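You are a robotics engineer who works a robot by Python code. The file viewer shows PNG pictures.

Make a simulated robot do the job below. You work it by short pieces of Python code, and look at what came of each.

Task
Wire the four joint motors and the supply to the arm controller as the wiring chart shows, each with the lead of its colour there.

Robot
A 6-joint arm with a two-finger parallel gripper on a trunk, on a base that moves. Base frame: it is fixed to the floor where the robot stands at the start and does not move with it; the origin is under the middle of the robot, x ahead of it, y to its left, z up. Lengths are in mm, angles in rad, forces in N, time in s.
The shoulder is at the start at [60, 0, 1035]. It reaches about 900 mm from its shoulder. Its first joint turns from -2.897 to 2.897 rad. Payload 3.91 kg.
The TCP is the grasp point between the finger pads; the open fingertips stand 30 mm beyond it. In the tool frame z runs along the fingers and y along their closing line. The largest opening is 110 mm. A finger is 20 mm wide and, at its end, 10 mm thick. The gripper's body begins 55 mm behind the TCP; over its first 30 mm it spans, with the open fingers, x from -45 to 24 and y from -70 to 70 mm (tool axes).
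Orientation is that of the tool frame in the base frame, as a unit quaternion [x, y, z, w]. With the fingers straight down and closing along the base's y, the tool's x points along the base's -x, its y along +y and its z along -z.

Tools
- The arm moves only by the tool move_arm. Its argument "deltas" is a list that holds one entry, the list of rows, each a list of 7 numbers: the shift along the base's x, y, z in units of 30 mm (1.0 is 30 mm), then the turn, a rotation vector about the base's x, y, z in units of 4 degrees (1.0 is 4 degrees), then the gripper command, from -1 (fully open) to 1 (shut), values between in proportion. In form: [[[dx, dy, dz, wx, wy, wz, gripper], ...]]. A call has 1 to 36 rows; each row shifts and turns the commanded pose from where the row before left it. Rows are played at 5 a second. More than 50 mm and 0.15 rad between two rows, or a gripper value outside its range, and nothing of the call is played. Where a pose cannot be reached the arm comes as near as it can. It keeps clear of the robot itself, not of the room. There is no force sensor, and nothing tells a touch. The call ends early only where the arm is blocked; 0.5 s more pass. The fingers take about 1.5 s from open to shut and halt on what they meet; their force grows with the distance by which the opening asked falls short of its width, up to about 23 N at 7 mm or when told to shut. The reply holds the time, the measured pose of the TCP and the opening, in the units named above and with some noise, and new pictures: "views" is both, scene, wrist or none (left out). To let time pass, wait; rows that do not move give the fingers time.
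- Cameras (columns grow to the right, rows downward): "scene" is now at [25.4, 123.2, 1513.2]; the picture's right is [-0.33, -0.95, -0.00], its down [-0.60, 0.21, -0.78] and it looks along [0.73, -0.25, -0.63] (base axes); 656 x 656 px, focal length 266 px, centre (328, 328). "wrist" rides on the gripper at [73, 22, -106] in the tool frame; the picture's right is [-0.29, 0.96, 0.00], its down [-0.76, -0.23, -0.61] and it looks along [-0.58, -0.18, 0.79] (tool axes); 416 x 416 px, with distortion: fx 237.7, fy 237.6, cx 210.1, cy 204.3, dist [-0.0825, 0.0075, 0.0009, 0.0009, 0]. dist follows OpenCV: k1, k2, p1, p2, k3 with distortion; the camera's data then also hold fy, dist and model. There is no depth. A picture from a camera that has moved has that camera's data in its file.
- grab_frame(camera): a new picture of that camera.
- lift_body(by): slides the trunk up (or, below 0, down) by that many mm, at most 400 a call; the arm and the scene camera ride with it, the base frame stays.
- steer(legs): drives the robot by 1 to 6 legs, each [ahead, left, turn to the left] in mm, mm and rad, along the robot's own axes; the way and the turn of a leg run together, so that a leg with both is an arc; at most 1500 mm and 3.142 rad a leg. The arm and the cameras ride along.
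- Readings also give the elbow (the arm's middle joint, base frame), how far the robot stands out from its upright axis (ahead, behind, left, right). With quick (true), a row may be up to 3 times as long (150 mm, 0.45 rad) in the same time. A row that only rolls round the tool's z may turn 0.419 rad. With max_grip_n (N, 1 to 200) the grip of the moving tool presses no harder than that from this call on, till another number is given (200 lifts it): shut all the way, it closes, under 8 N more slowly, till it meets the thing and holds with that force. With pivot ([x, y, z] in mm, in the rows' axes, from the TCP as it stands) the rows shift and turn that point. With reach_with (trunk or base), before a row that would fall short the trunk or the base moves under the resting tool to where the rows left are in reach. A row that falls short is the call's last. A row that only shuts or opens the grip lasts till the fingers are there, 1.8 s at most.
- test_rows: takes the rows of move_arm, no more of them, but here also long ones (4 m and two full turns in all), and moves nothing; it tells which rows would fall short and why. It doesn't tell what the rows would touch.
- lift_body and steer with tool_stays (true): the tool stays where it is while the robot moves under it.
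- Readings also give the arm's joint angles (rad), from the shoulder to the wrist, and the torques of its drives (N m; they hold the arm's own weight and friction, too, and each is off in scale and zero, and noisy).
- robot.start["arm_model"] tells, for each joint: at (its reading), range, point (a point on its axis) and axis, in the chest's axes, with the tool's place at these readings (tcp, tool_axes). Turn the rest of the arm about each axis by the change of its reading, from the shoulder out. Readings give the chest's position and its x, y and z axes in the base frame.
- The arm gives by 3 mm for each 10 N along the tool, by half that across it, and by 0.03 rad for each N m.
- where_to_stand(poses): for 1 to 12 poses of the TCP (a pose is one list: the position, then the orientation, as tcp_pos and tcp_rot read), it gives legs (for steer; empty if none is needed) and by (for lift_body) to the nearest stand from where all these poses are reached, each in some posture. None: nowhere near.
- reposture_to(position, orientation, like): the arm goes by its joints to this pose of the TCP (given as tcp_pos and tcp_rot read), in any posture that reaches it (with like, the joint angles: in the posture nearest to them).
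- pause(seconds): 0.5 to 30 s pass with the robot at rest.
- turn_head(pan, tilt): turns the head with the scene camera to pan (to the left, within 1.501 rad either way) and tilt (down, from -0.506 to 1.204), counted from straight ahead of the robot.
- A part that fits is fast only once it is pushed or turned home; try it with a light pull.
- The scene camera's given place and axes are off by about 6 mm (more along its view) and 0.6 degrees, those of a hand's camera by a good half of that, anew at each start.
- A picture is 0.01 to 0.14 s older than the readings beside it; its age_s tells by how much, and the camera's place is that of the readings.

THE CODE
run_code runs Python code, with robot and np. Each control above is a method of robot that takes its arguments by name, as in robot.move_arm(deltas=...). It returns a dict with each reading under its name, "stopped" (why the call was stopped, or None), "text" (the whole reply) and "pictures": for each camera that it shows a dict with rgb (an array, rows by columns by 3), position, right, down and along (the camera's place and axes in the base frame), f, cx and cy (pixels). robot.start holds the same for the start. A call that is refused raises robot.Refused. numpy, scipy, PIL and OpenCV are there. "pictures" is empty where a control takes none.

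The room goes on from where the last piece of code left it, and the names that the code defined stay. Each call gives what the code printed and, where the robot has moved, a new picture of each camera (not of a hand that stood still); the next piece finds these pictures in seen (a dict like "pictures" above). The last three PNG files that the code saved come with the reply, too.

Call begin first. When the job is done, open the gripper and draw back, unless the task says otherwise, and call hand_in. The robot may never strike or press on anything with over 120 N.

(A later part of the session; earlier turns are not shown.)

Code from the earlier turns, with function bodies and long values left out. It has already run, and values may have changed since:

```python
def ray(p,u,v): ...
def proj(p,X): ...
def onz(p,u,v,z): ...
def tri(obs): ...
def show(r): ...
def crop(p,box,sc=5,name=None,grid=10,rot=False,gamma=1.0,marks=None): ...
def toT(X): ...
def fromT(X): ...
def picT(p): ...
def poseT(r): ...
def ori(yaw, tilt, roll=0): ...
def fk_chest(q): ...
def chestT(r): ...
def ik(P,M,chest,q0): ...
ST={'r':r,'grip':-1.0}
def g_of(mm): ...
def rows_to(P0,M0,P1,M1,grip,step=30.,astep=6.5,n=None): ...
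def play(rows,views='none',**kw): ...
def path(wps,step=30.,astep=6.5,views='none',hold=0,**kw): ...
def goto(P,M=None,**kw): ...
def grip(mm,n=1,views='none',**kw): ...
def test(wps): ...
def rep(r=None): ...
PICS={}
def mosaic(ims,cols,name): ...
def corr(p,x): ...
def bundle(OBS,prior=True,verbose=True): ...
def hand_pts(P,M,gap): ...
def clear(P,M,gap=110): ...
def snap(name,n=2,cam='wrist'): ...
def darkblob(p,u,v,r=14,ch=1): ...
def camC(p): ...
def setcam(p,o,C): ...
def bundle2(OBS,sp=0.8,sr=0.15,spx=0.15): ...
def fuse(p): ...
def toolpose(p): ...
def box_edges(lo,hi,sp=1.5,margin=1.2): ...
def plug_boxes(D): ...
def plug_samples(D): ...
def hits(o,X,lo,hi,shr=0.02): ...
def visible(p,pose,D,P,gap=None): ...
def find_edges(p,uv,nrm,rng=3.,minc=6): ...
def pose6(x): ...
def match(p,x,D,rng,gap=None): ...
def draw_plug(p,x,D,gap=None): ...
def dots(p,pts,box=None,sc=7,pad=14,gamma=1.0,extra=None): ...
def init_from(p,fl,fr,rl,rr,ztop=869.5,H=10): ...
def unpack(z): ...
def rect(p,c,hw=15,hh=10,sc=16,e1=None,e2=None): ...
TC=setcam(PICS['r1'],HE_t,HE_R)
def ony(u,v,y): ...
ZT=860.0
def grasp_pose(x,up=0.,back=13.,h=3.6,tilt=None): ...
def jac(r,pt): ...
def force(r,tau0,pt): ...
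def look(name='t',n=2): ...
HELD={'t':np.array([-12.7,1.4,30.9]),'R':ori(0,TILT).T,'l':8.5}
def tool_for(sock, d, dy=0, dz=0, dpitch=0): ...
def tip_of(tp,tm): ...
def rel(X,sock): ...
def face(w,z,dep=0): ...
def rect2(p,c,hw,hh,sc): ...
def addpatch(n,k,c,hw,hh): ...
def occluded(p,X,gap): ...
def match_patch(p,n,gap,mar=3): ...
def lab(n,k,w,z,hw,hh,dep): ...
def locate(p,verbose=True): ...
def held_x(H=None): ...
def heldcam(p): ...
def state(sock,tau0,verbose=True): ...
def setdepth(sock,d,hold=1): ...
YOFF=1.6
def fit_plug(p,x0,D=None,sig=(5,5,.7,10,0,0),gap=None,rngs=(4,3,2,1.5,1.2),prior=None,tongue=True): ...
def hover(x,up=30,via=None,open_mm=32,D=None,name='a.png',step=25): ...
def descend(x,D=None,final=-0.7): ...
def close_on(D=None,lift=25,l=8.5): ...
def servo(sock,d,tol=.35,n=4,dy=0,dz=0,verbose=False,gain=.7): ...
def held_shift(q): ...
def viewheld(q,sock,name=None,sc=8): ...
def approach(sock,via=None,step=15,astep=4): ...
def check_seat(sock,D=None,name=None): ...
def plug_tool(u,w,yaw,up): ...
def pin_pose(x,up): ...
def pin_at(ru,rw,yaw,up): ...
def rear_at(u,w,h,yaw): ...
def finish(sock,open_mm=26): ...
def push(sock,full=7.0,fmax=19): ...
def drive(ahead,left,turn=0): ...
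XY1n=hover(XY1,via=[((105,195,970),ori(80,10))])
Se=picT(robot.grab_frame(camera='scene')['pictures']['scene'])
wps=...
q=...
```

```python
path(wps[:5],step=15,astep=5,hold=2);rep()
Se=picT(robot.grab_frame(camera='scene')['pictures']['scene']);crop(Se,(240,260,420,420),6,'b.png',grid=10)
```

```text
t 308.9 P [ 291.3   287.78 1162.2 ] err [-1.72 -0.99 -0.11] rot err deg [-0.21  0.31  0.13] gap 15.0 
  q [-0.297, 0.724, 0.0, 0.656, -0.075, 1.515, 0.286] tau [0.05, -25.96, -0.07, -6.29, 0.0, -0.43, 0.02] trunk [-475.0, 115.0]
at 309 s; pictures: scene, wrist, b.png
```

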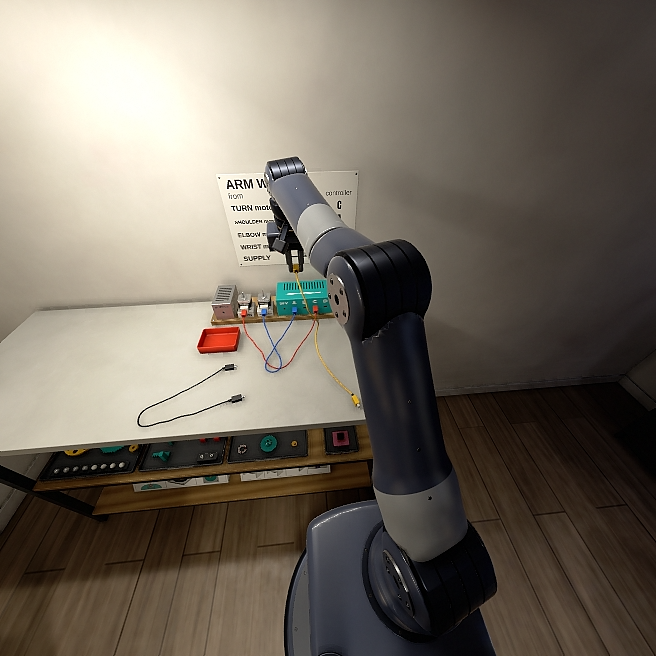

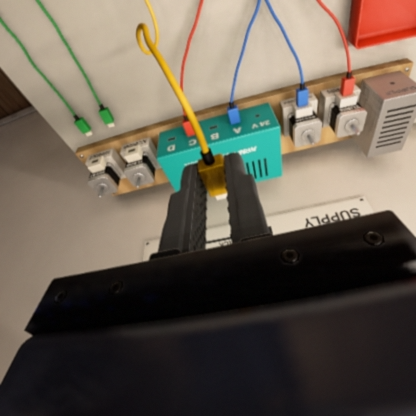

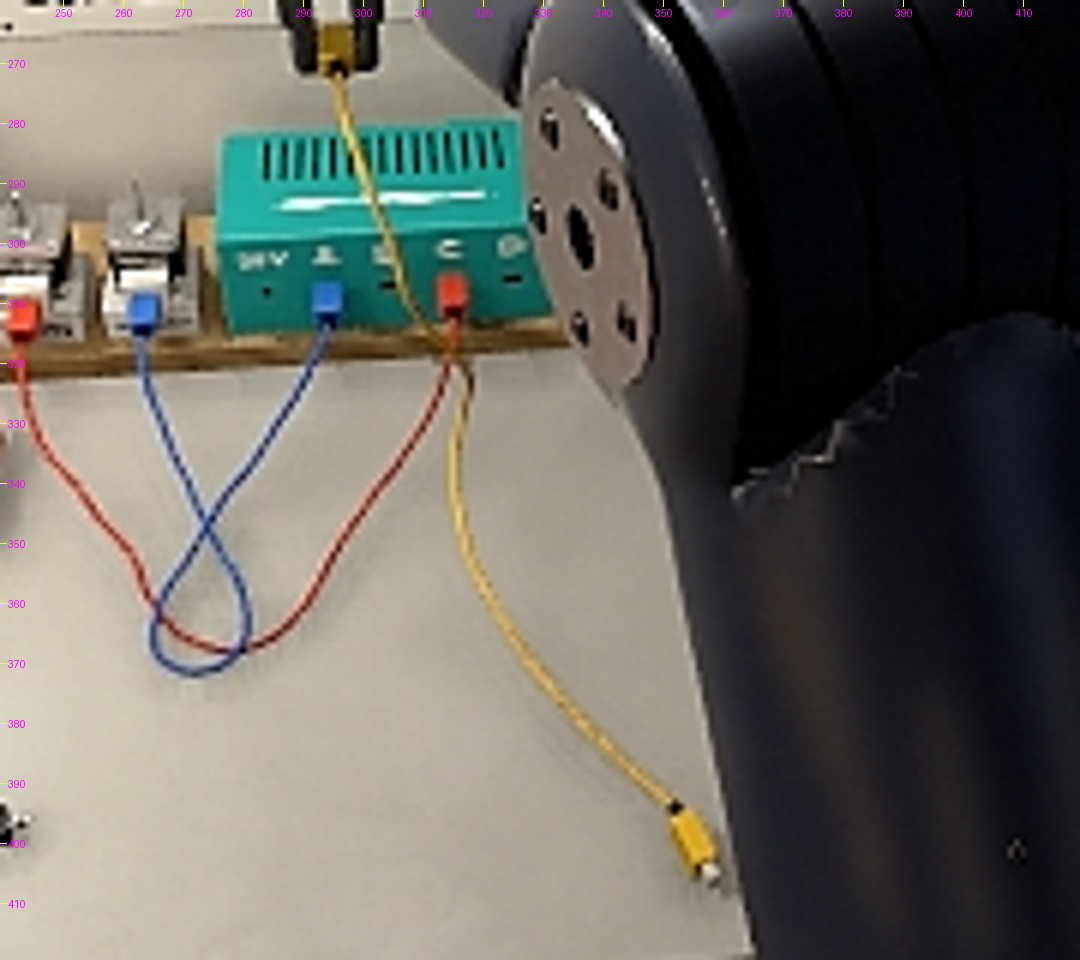

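```python
ims=[]
for w in wps[5:]:
    path([w],step=12,hold=1)
    Se=picT(robot.grab_frame(camera='scene')['pictures']['scene']);ims.append(crop(Se,(250,290,390,425),4.5,grid=20))
mosaic(ims,3,'b.png')
```

```text
at 315 s; pictures: scene, wrist, b.png
```

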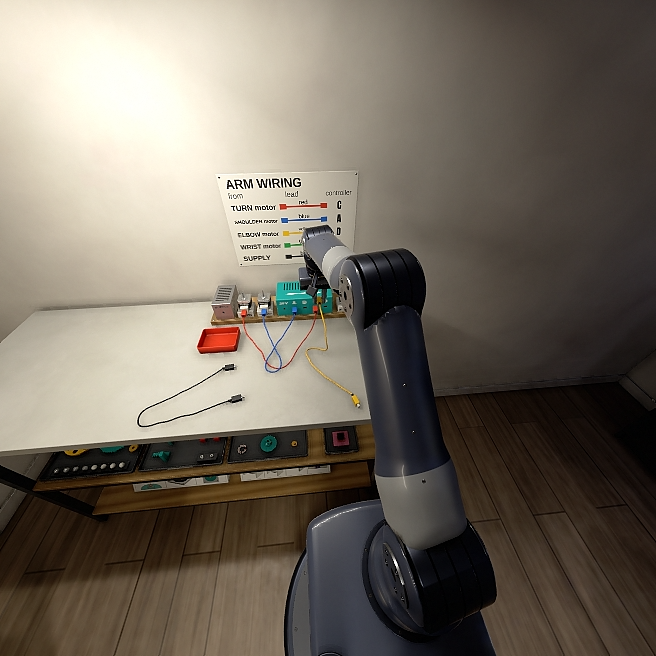

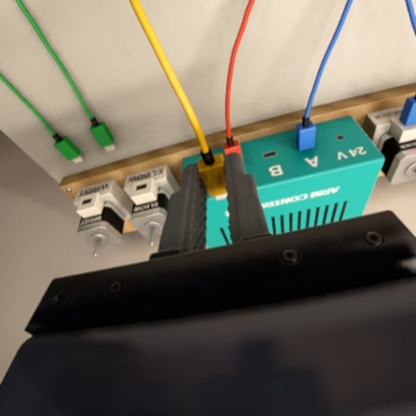

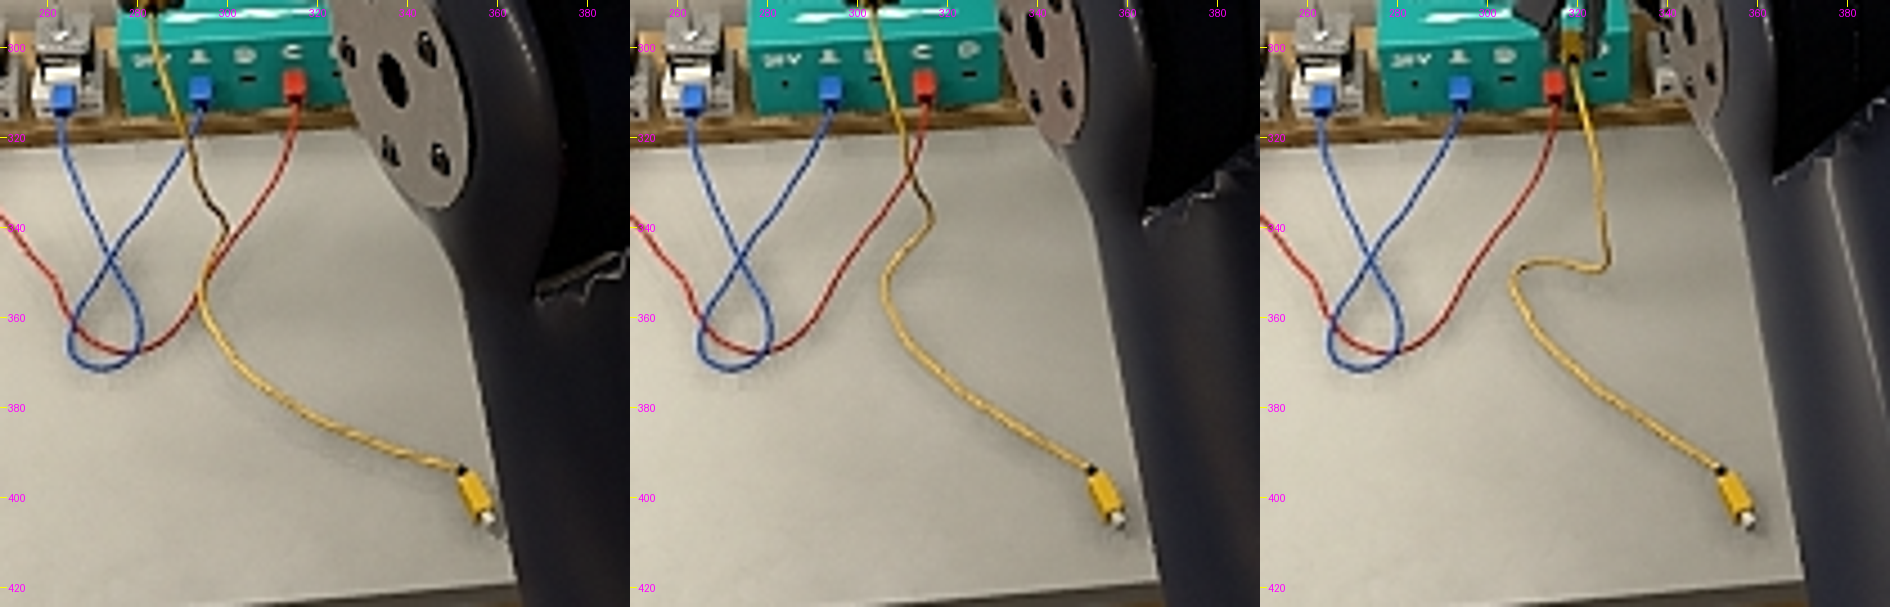

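```python
q=approach('D',via=[rear_at(340,203,80,0)])
ok=push('D')
```

```text
clear [('ctrl', 31.0), ('mR', 32.9)]
t 316.8 P [361.73 201.54 938.6 ] err [-0.58 -1.06  0.34] rot err deg [-0.11 -0.06  0.21] gap 15.0 
  q [-0.126, 0.995, 0.0, 0.857, -0.045, 1.031, 0.157] tau [0.16, -29.26, 0.04, -6.01, 0.01, -0.22, 0.0] trunk [-475.0, 115.0]
  loc ['B', 'WR', 'mEL2', 'mWR1', 'mWR2'] dx [ 0.19 -0.35 -0.31] [-0.    0.   -0.07] res 0.1
 servo e [-13.73  -2.05  -0.29] rot [-0.22  0.05  0.22]
  loc ['B', 'EL', 'WR', 'mEL2', 'mWR1', 'mWR2'] dx [-0.58  0.59 -0.07] [-0.02 -0.01 -0.02] res 0.08
 servo e [-0.68 -0.42 -0.42] rot [-0.24  0.03  0.25]
 servo e [-5.18 -0.42 -0.42] rot [-0.24  0.03  0.25]
 servo e [0.53 0.15 0.03] rot [-0.21 -0.05  0.27]
shift in hand 0.44
 cmd [0.41 1.73 0.49] tip [ 0.12 -0.24  0.18] F [ 0.12 -0.25 -0.03] rot [-0.24 -0.07  0.25] gap 15.0
 cmd [1.91 1.73 0.49] tip [ 1.2 -0.1 -0.3] F [ 0.99 -0.52  1.3 ] rot [-0.21  0.2   0.31] gap 15.0
 cmd [3.41 1.73 0.49] tip [ 2.32 -0.44 -0.29] F [ 2.88 -0.54  2.37] rot [-0.21  0.32  0.3 ] gap 15.0
 cmd [4.91 1.73 0.49] tip [ 2.82 -0.55 -0.35] F [ 4.91 -0.6   2.66] rot [-0.21  0.45  0.3 ] gap 15.0
 cmd [6.41 1.73 0.49] tip [ 3.56 -0.56 -0.31] F [8.47 0.53 1.84] rot [-0.21  0.56  0.26] gap 15.0
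 cmd [7.91 1.73 0.49] tip [ 4.16 -0.45 -0.39] F [10.03  0.94  1.07] rot [-0.29  0.73  0.19] gap 15.0
 cmd [9.41 1.73 0.49] tip [ 4.81 -0.39 -0.4 ] F [12.21  1.05  0.7 ] rot [-0.31  0.79  0.18] gap 15.0
 cmd [10.91  1.73  0.49] tip [ 5.49 -0.34 -0.42] F [14.67  0.87  0.36] rot [-0.3   0.98  0.2 ] gap 15.0
 cmd [12.41  1.73  0.49] tip [ 7.99 -0.24 -0.43] F [11.17  0.69  0.68] rot [-0.3   0.74  0.19] gap 15.0
 cmd [13.91  1.73  0.49] tip [ 9.17 -0.24 -0.38] F [13.35  0.68  0.57] rot [-0.23  0.78  0.24] gap 15.0
 cmd [15.41  1.73  0.49] tip [ 9.27 -0.21 -0.45] F [19.24  0.98  0.57] rot [-0.23  1.17  0.2 ] gap 15.0
shift in hand 0.56 ok True
at 325 s; pictures: scene, wrist, a.png
```

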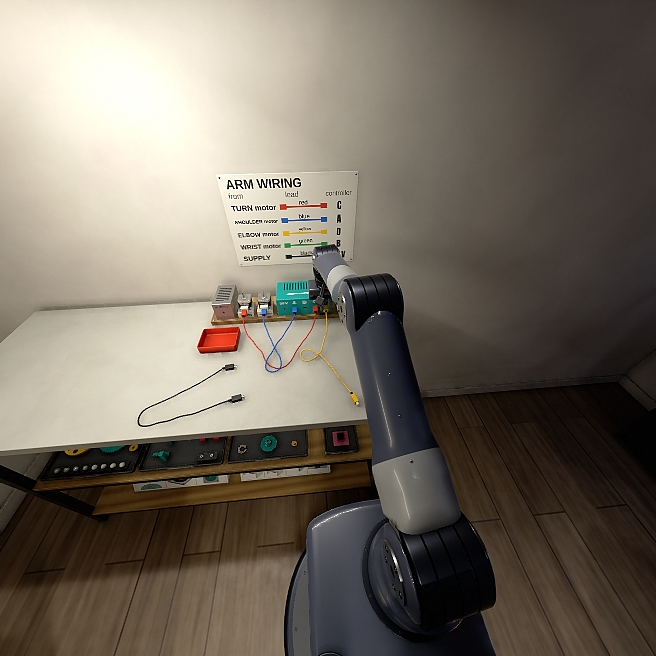

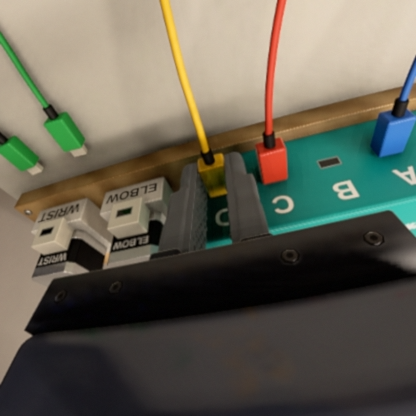

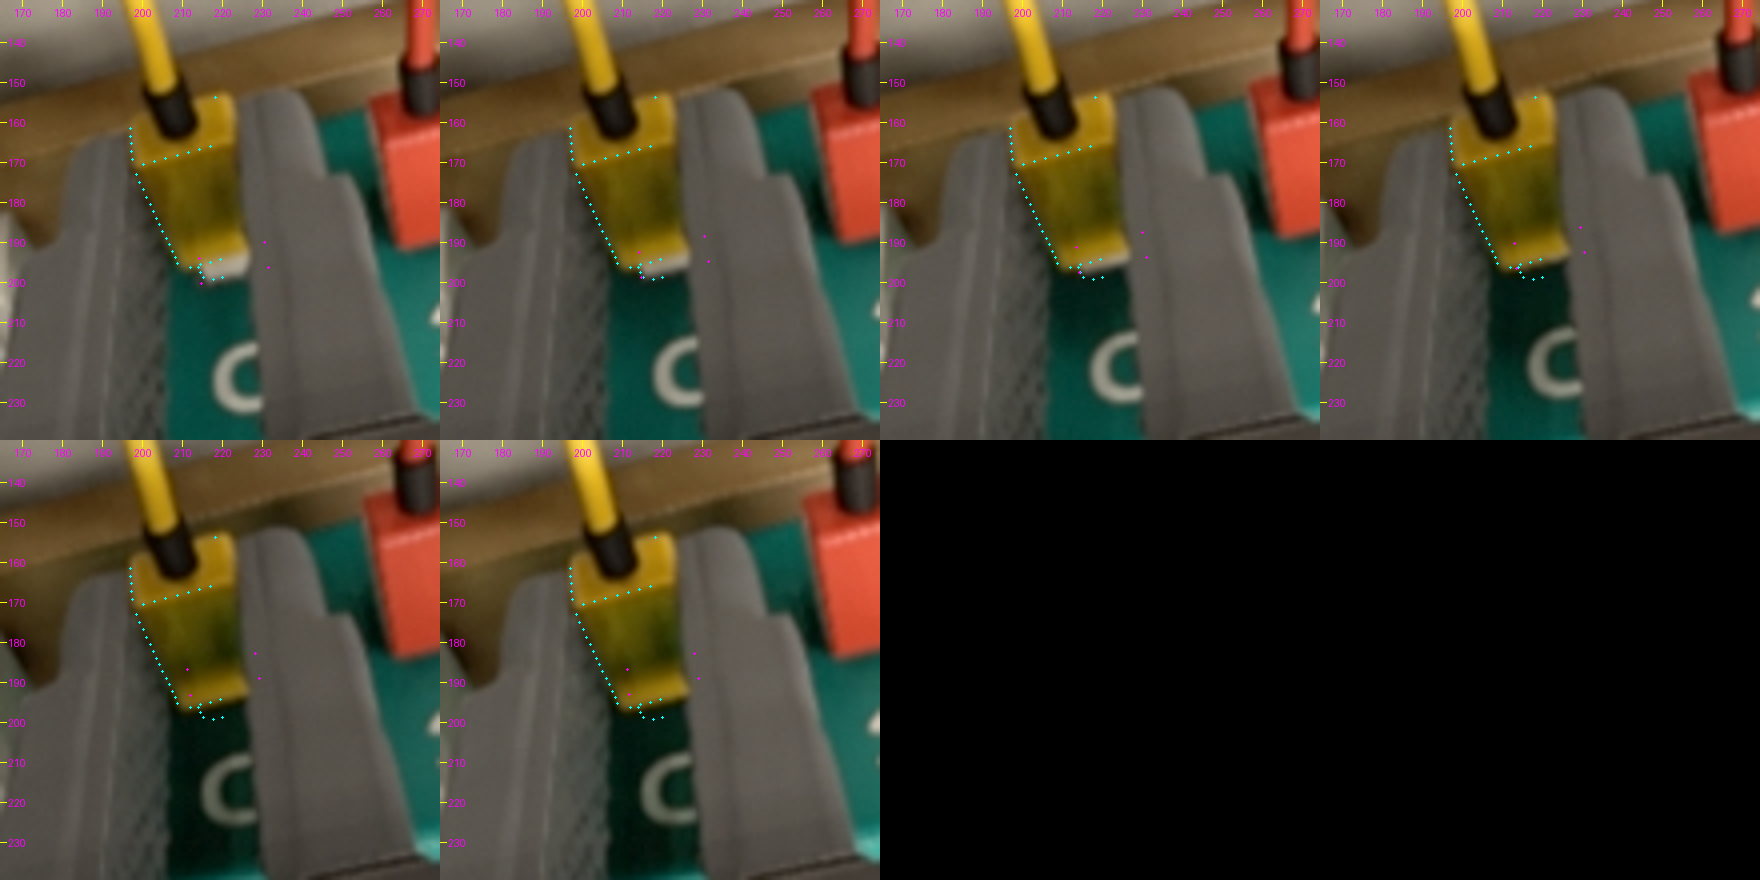

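```python
finish('D',open_mm=23)
ST['grip']=g_of(80)
path([(ST['P']+[-40,0,40],None),((240,200,1000),ori(0,8))],hold=2);p=look('y2');crop(p,(0,0,416,280),3,'b.png',grid=20)
poses={'y3':((75,150,925),ori(15,5)),'y4':((70,150,925),ori(-70,10))}
print(test(list(poses.values())))
for k,(P,M) in poses.items():
    goto(P,M,hold=3);look(k)
mosaic([crop(PICS[k],(130,60,300,210),5,grid=20) for k in poses],2,'c.png')
```

```text
cmd [9.27 1.73 0.49] tip [ 9.27 -0.22 -0.34] F [2.61 1.07 2.79] rot [-0.25  0.23  0.13] gap 15.0
 cmd [6.77 1.73 0.49] tip [ 9.23 -0.21 -0.28] F [-7.7  -0.15  5.94] rot [-0.23 -0.16  0.22] gap 15.0
 cmd [13.57  1.73  0.49] tip [ 9.28 -0.18 -0.42] F [13.81  1.67  0.17] rot [-0.26  0.7   0.09] gap 15.0
 cmd [9.47 1.73 0.49] tip [ 9.28 -0.19 -0.34] F [2.03 1.39 3.08] rot [0.01 0.21 0.05] gap 15.0
  loc ['lA', 'lB', 'B', 'WR', 'mEL2', 'mWR2'] dx [0.3  0.03 0.72] [-0.02 -0.02 -0.04] res 0.17
D housing front rel. to face [0.26 0.21 0.  ] [0.19 0.   0.  ] (33, 0.19)
every row is in reach
at 339 s; pictures: scene, wrist, a.png, b.png, c.png
```

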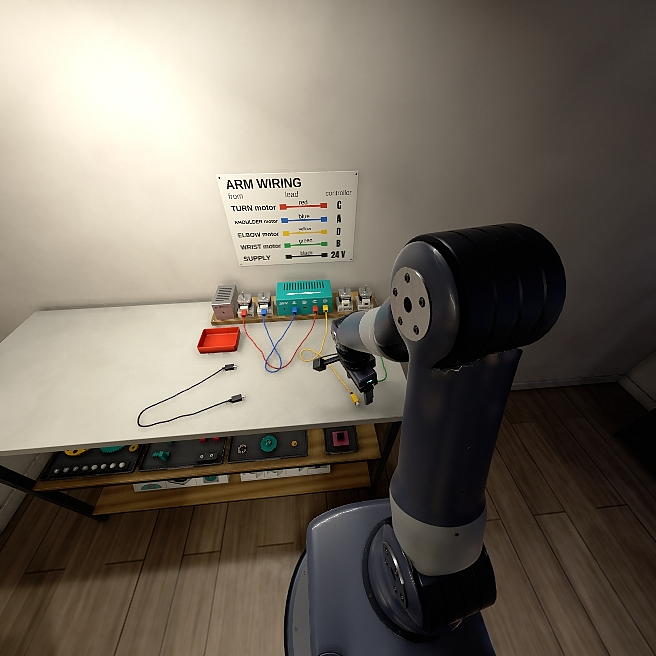

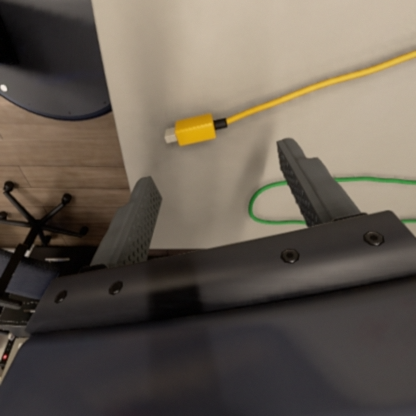

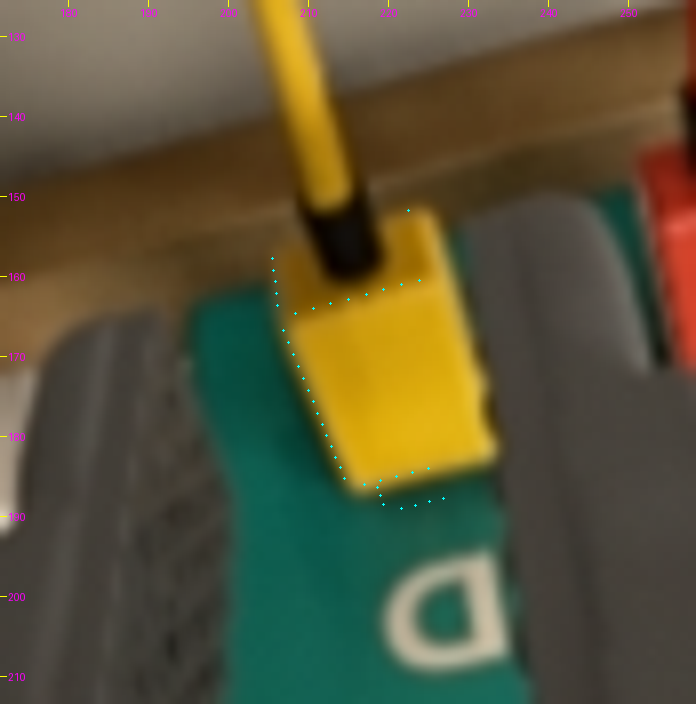

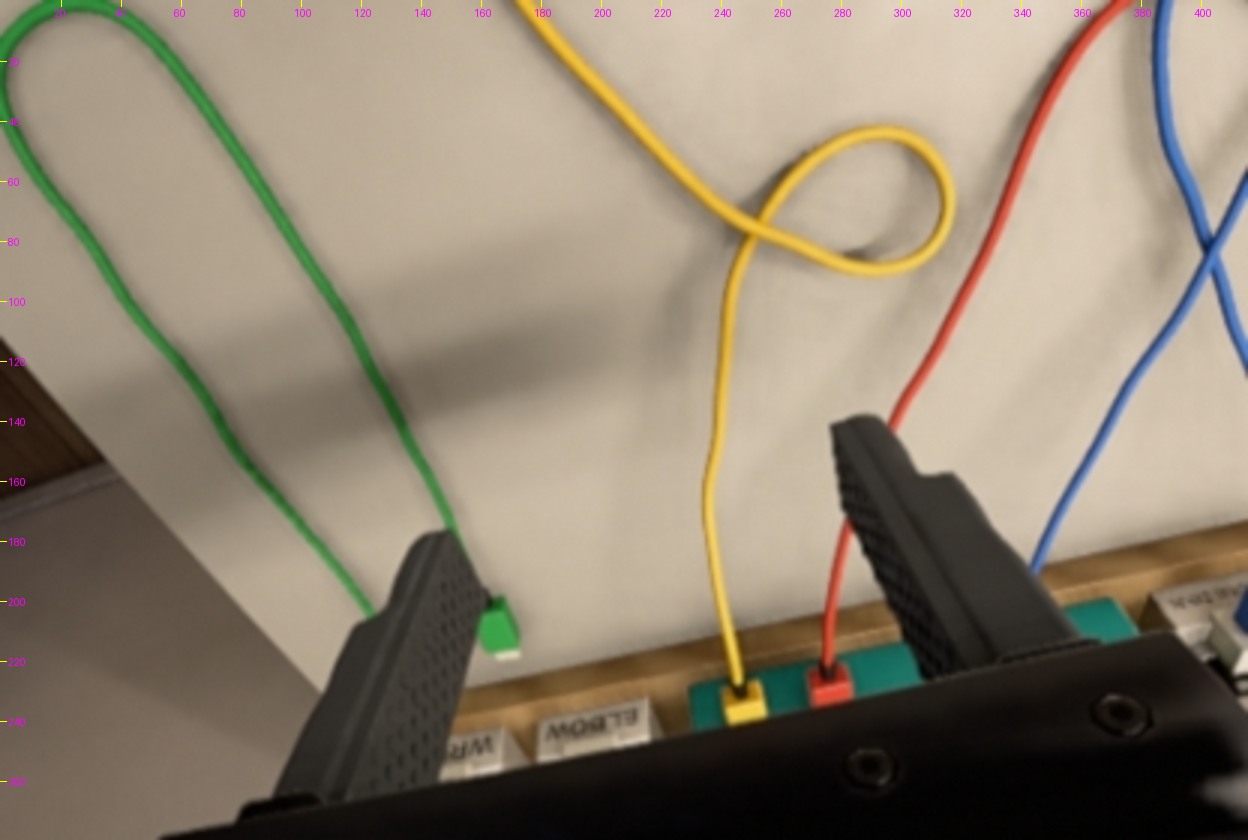

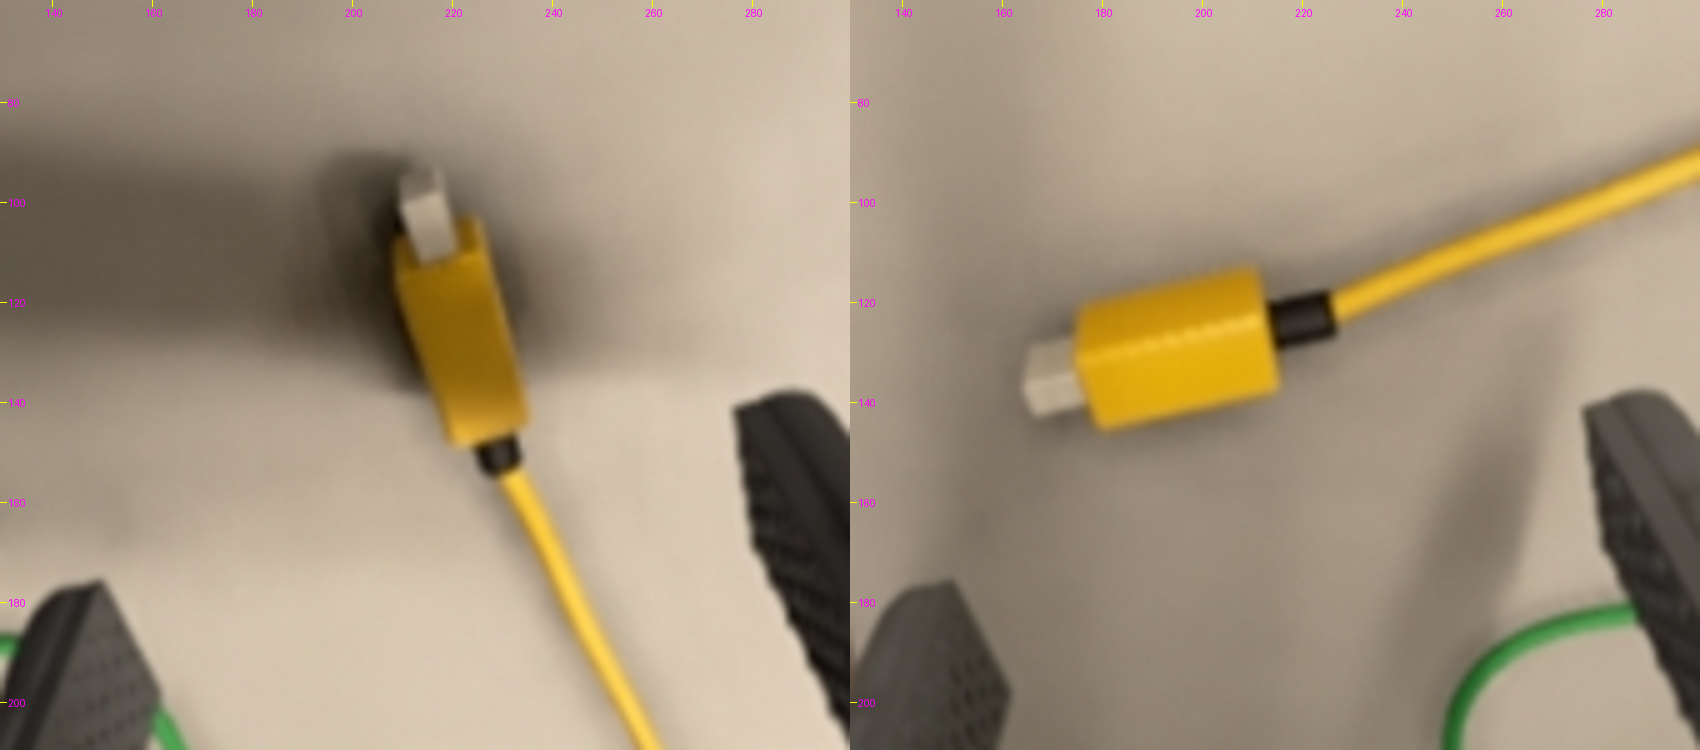

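```python
DE=np.array([25.4,10.2,15.4,8.5,4.0,11.0])
x0=init_from(PICS['y3'],(209,116),(226,111),(220,149),(235,144),875.4,15.4)
o=[fit_plug(PICS[k],x0,DE,sig=(5,5,0,10,0,0),gap=80) for k in('y3','y4')];print(o)
xe=np.mean([a[0] for a in o],0)
yaw=xe[3]%360-180;M=ori(yaw,0);dv=np.array([np.cos(np.radians(xe[3])),np.sin(np.radians(xe[3])),0]);lv=M[:,1]
ctr=np.r_[xe[:2],ZT]-11*dv
def tippose(off,h): return ctr+lv*(5.1+off-40-YOFF)+[0,0,30+h],M   # left finger's inner face off mm from the plug's side
path([(tippose(7,45)),tippose(7,12)],hold=2,step=15);rep()
p=look('t');print(toolpose(p)[0]-ST['P']);ims=[crop(p,(190,110,330,220),5)]
er=toolpose(p)[0]-ST['P']
P,M=tippose(-12,11.8);goto(P-[0,0,er[2]*.7],M,step=1.5,hold=3);rep()
p=look('t');ims.append(crop(p,(190,110,330,220),5));mosaic(ims,2,'a.png')
```

```text
[(array([  45.72,  155.38,  867.7 , -163.01,    0.  ,    0.  ]), (92, 0.38)), (array([  46.88,  155.76,  867.7 , -164.69,    0.  ,    0.  ]), (87, 0.27))]
t 342.9 P [ 64.2  130.75 902.1 ] err [-0.87  0.46  0.1 ] rot err deg [0.06 0.15 0.01] gap 80.2 
  q [-0.01, 0.487, 0.0, 1.885, 0.003, 0.771, -0.274] tau [0.33, -16.16, 0.11, -3.26, 0.06, 0.05, 0.01] trunk [-475.0, 115.0]
[-0.53 -0.76  0.88]
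t 346.2 P [ 68.87 112.06 901.1 ] err [-1.49  0.01 -0.08] rot err deg [ 0.06  0.15 -0.1 ] gap 80.2 
  q [0.04, 0.501, 0.0, 1.869, 0.003, 0.773, -0.325] tau [-0.15, -15.97, 0.09, -3.33, 0.02, 0.05, 0.04] trunk [-475.0, 115.0]
at 346 s; pictures: scene, wrist, a.png
```

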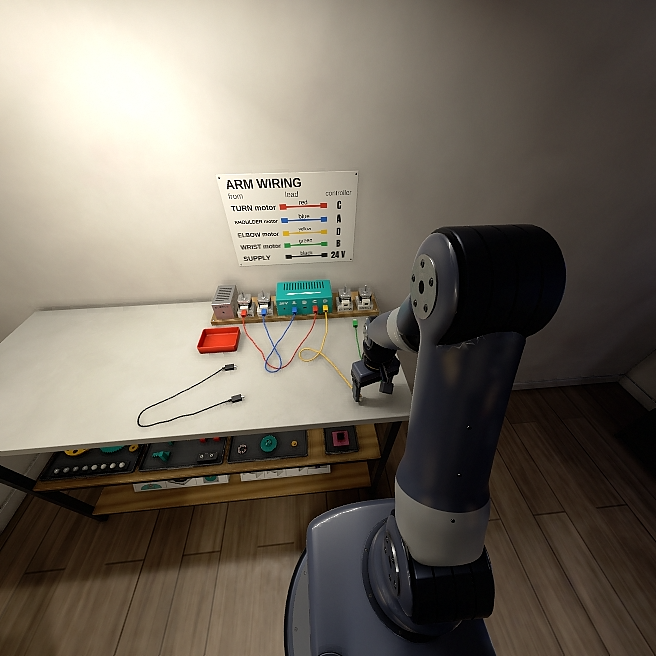

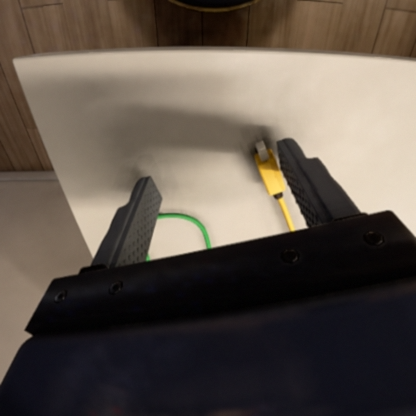

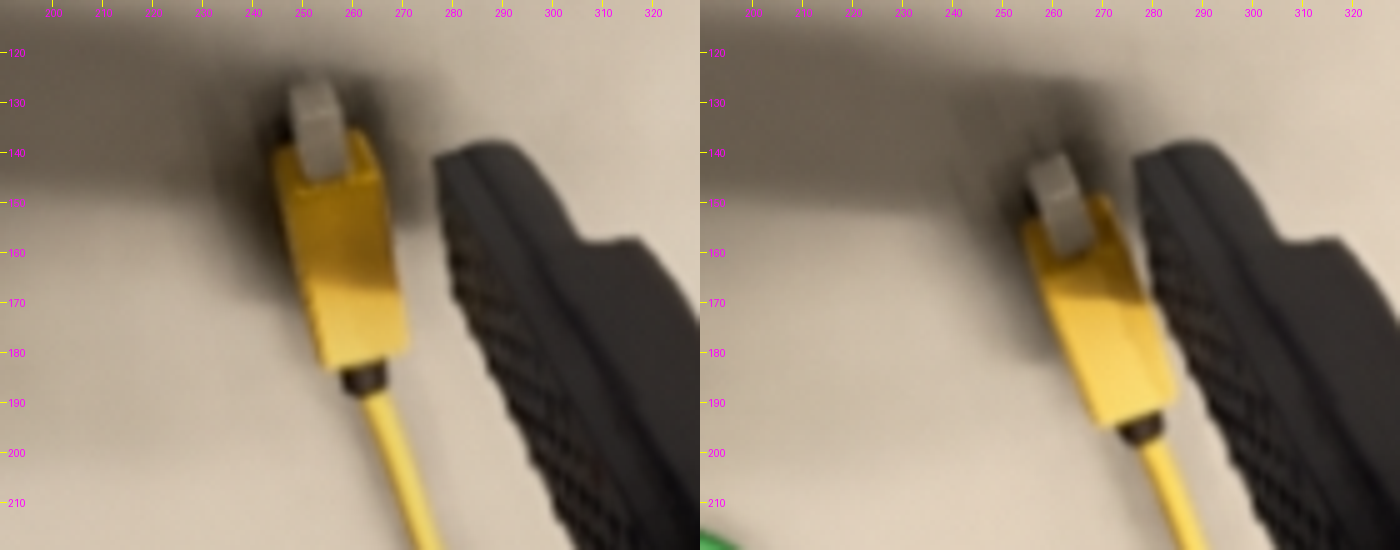

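```python
p=PICS['t']
x0=init_from(p,(255.5,165),(273,160),(269,195),(285,189),875.4,15.4)
xe,e=fit_plug(p,x0,DE,sig=(5,5,0,10,0,0),gap=80);print(x0,xe,e)
im0=dots(p,draw_plug(p,xe,DE,80),box=(190,110,330,220),sc=5)
dv=np.array([np.cos(np.radians(xe[3])),np.sin(np.radians(xe[3])),0])
goto(ST['P']+lv*5,hold=1,step=3)
M=ori(xe[3]%360-180,0);lv=M[:,1];ctr=np.r_[xe[:2],ZT]-13*dv
er=np.array([-.8,-.4,.5])
P,M=tippose(3,4.5);goto(P-er,M,hold=2,step=4)
p=look('t');print(toolpose(p)[0]-P);im1=crop(p,(190,110,330,220),5)
path([(tippose(o,h)[0]-er,M) for o,h in((-6,11),(-10,13),(-14,14.5))],step=3,hold=3)
p=look('t');mosaic([im0,im1,crop(p,(190,110,330,220),5)],2,'a.png')
```

```text
[  59.84  142.52  867.7  -152.86    0.      0.  ] [  59.52  143.06  867.7  -153.87    0.      0.  ] (66, 0.28)
[-0.67 -0.49 -0.25]
at 351 s; pictures: scene, wrist, a.png
```

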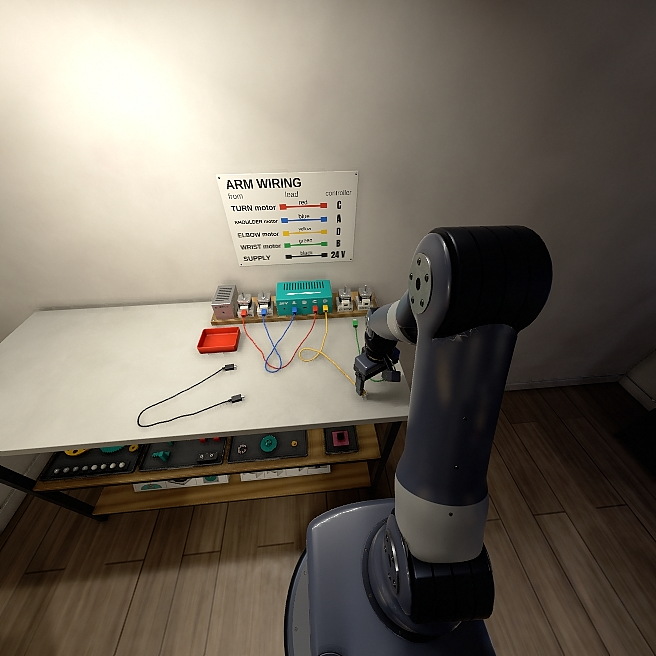

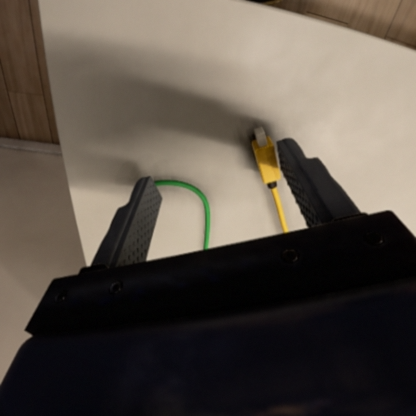

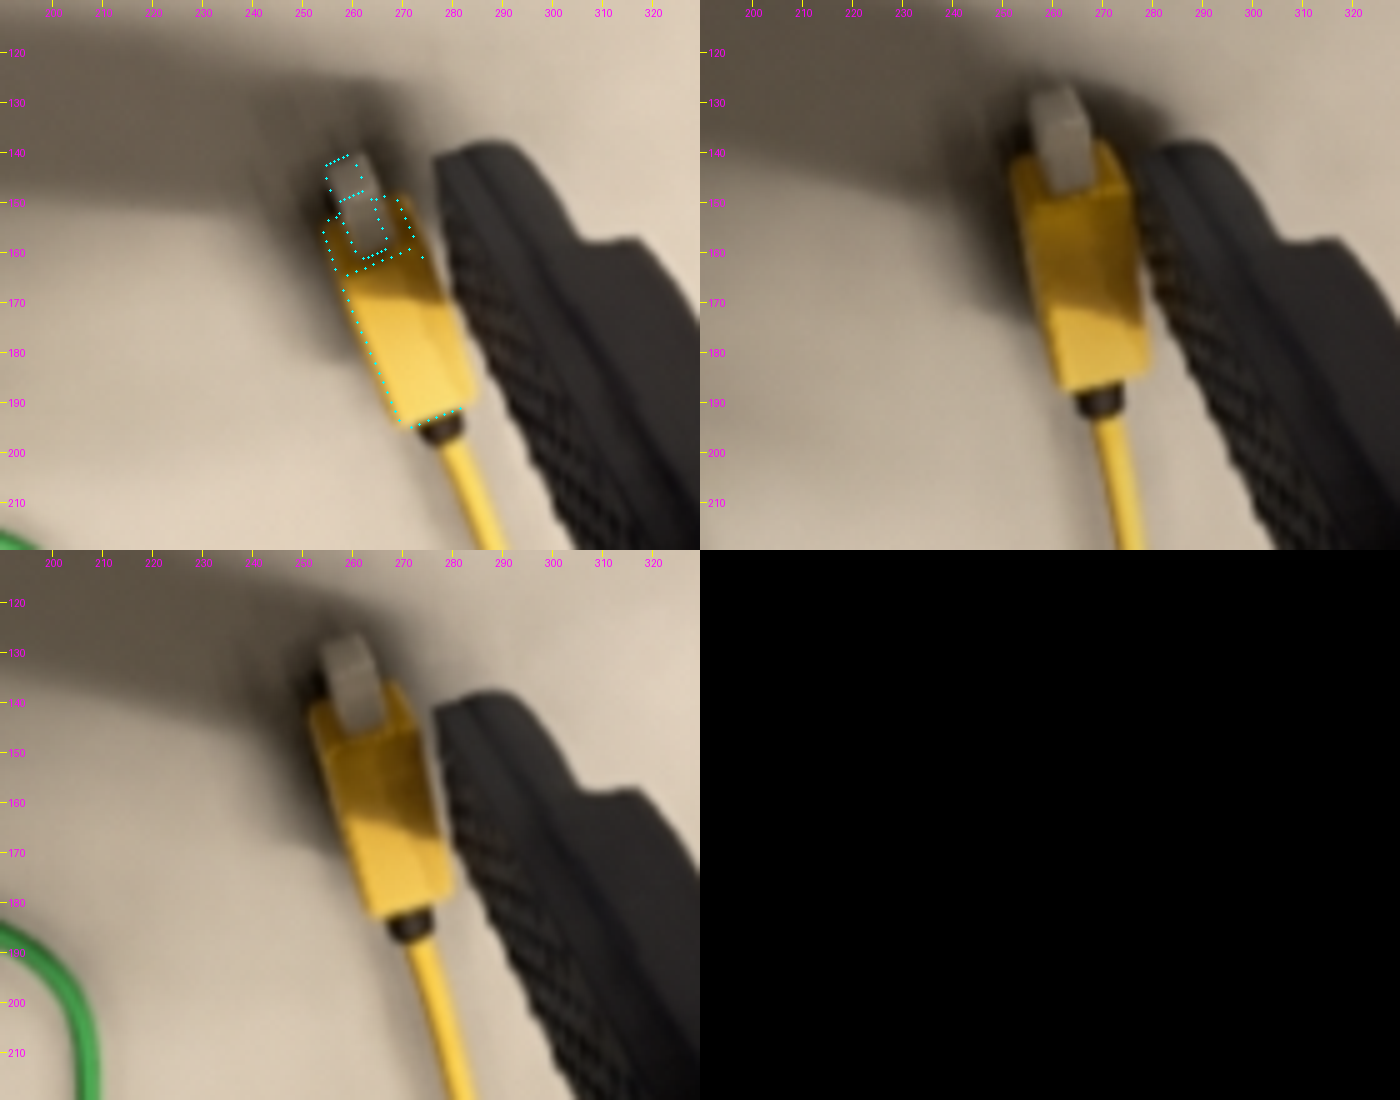

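```python
goto(ST['P']+lv*5+[0,0,12],hold=1,step=5)
goto(ST['P']+lv*28,hold=2,step=15)
p=look('t')
xg=xe.copy();xg[:3]+=-lv*13
xe2,e=fit_plug(p,xg,DE,sig=(8,8,0,15,0,0),gap=80,rngs=(8,6,4,3,2,1.5));print(xg,xe2,e)
dots(p,draw_plug(p,xe2,DE,80),box=(150,90,290,210),sc=6).save('a.png')
```

```text
[  65.25  131.39  867.7  -153.87    0.      0.  ] [  69.53  129.36  867.7  -150.25    0.      0.  ] (101, 0.39)
at 353 s; pictures: scene, wrist, a.png
```

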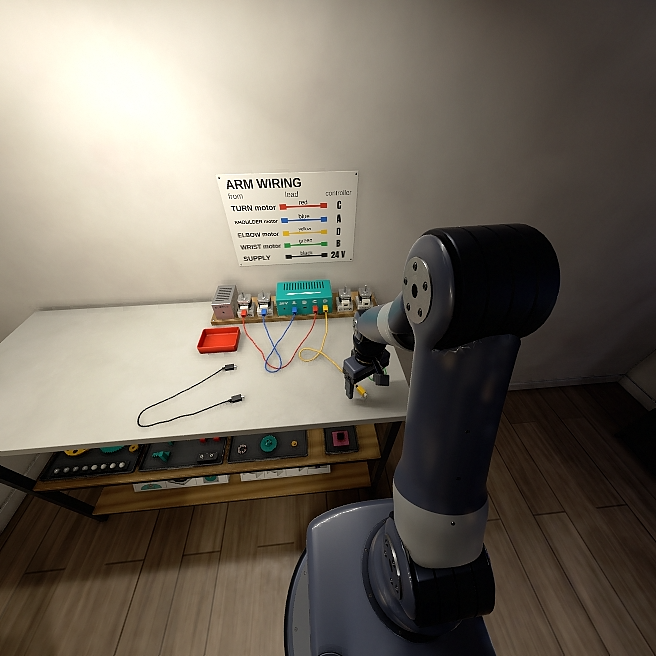

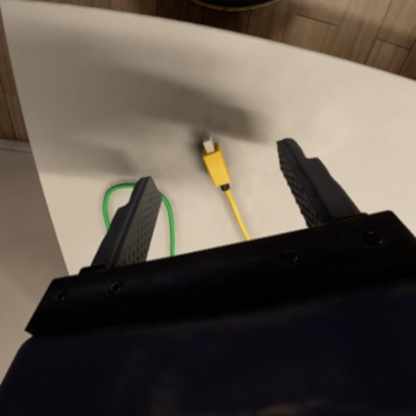

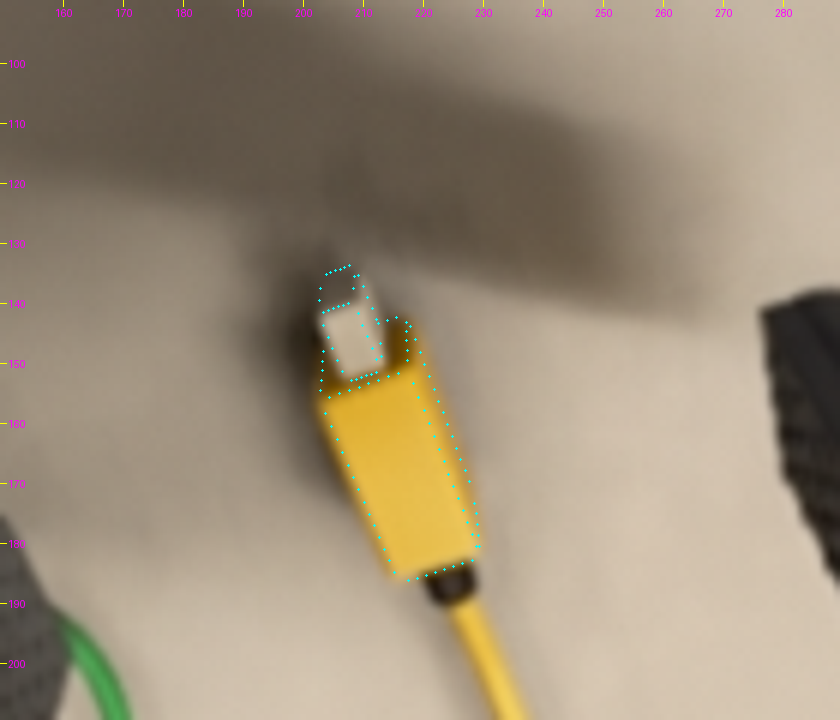

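```python
xe=xe2;dv=np.array([np.cos(np.radians(xe[3])),np.sin(np.radians(xe[3])),0])
M=ori(xe[3]%360-180,0);lv=M[:,1];ctr=np.r_[xe[:2],ZT]-13*dv
def tippose2(off,h): return ctr+lv*(-5.1-off+40-YOFF)+[0,0,30+h]-er,M
path([tippose2(4,25),tippose2(4,6.5)],hold=2,step=8)
p=look('t');im1=crop(p,(110,130,250,240),5)
path([tippose2(o,h) for o,h in((0,7),(-6,11.5),(-10,13.5),(-14,14.5))],step=3,hold=3)
p=look('t');mosaic([im1,crop(p,(110,130,250,240),5)],2,'a.png')
```

```text
at 357 s; pictures: scene, wrist, a.png
```

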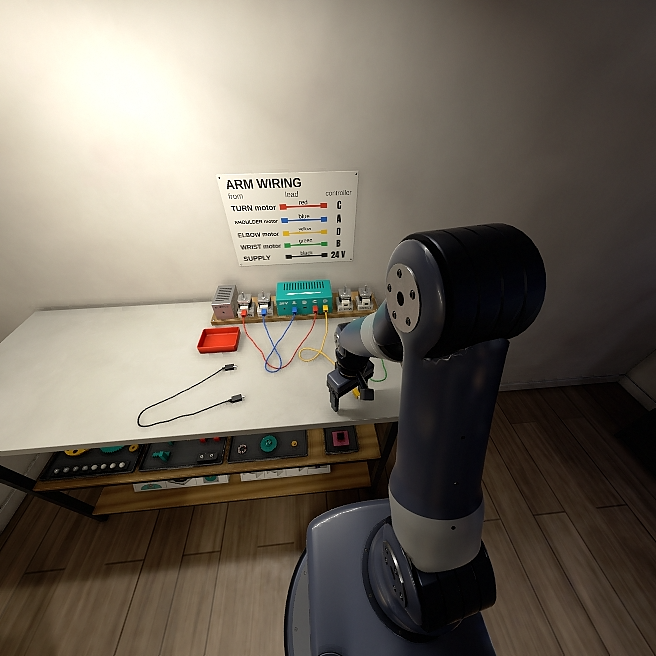

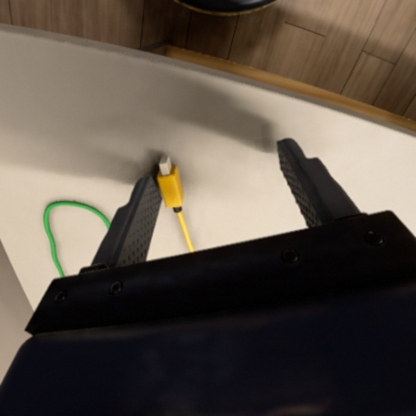

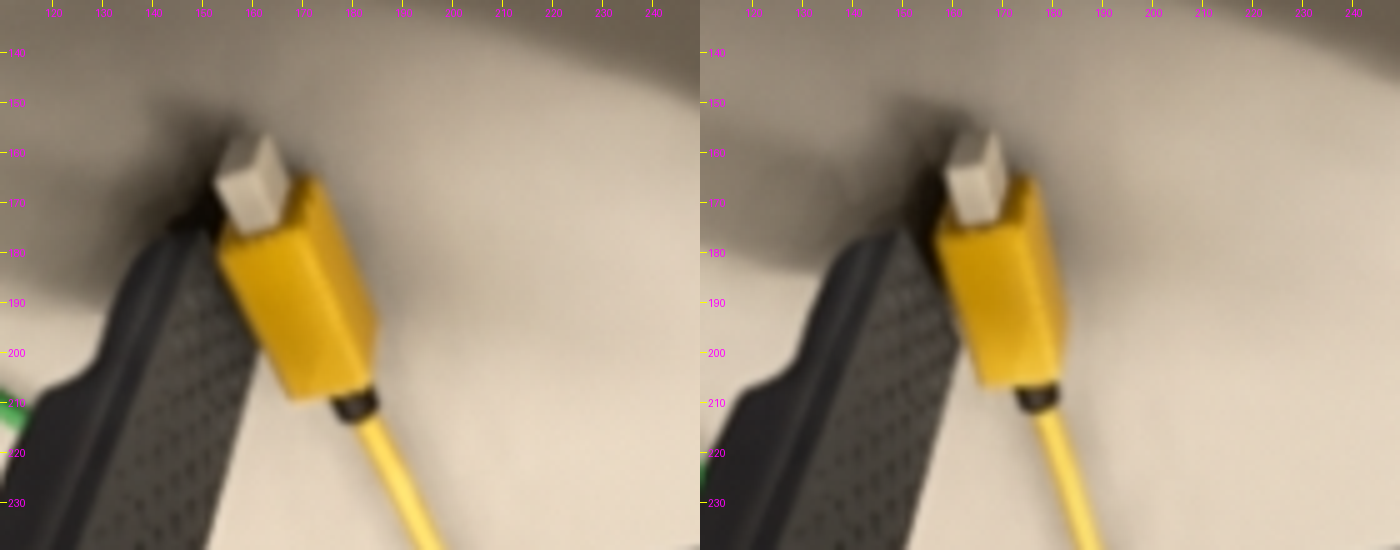

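```python
goto(ST['P']-lv*5+[0,0,12],hold=1,step=5)
goto(ST['P']-lv*32,hold=2,step=15)
p=look('t')
xg=xe.copy();xg[:3]+=lv*13;xg[3]-=8
xe,e=fit_plug(p,xg,DE,sig=(8,8,0,15,0,0),gap=80,rngs=(8,6,4,3,2,1.5));print(xg,xe,e)
im0=dots(p,draw_plug(p,xe,DE,80),box=(150,90,290,210),sc=6)
def onx(u,v,x):
    o,d=ray(TC,u,v);return o+d*(x-o[0])/d[0]
print('body ends',onx(25,330,24),onx(392,211,24))
ST['grip']=g_of(16)
P,M=pin_pose(xe,22);goto(P-er,M,hold=3);p=look('t');print(toolpose(p)[0]-P)
tp,tm=toolpose(p);fp=np.array([(a,b*c+YOFF,30) for a in(-10,10) for b in(-1,1) for c in(8,18)])@tm.T+tp;fp[:,2]=875.4
mosaic([im0,dots(p,draw_plug(p,xe,DE,16),box=(150,110,290,230),sc=6,extra=proj(p,fp))],2,'a.png')
```

```text
[  63.08  140.65  867.7  -158.25    0.      0.  ] [  62.89  146.64  867.7  -158.07    0.      0.  ] (110, 0.36)
body ends [ 24.   -51.57 -74.3 ] [ 24.    56.25 -56.36]
[-0.96  1.29 -0.17]
at 360 s; pictures: scene, wrist, a.png
```

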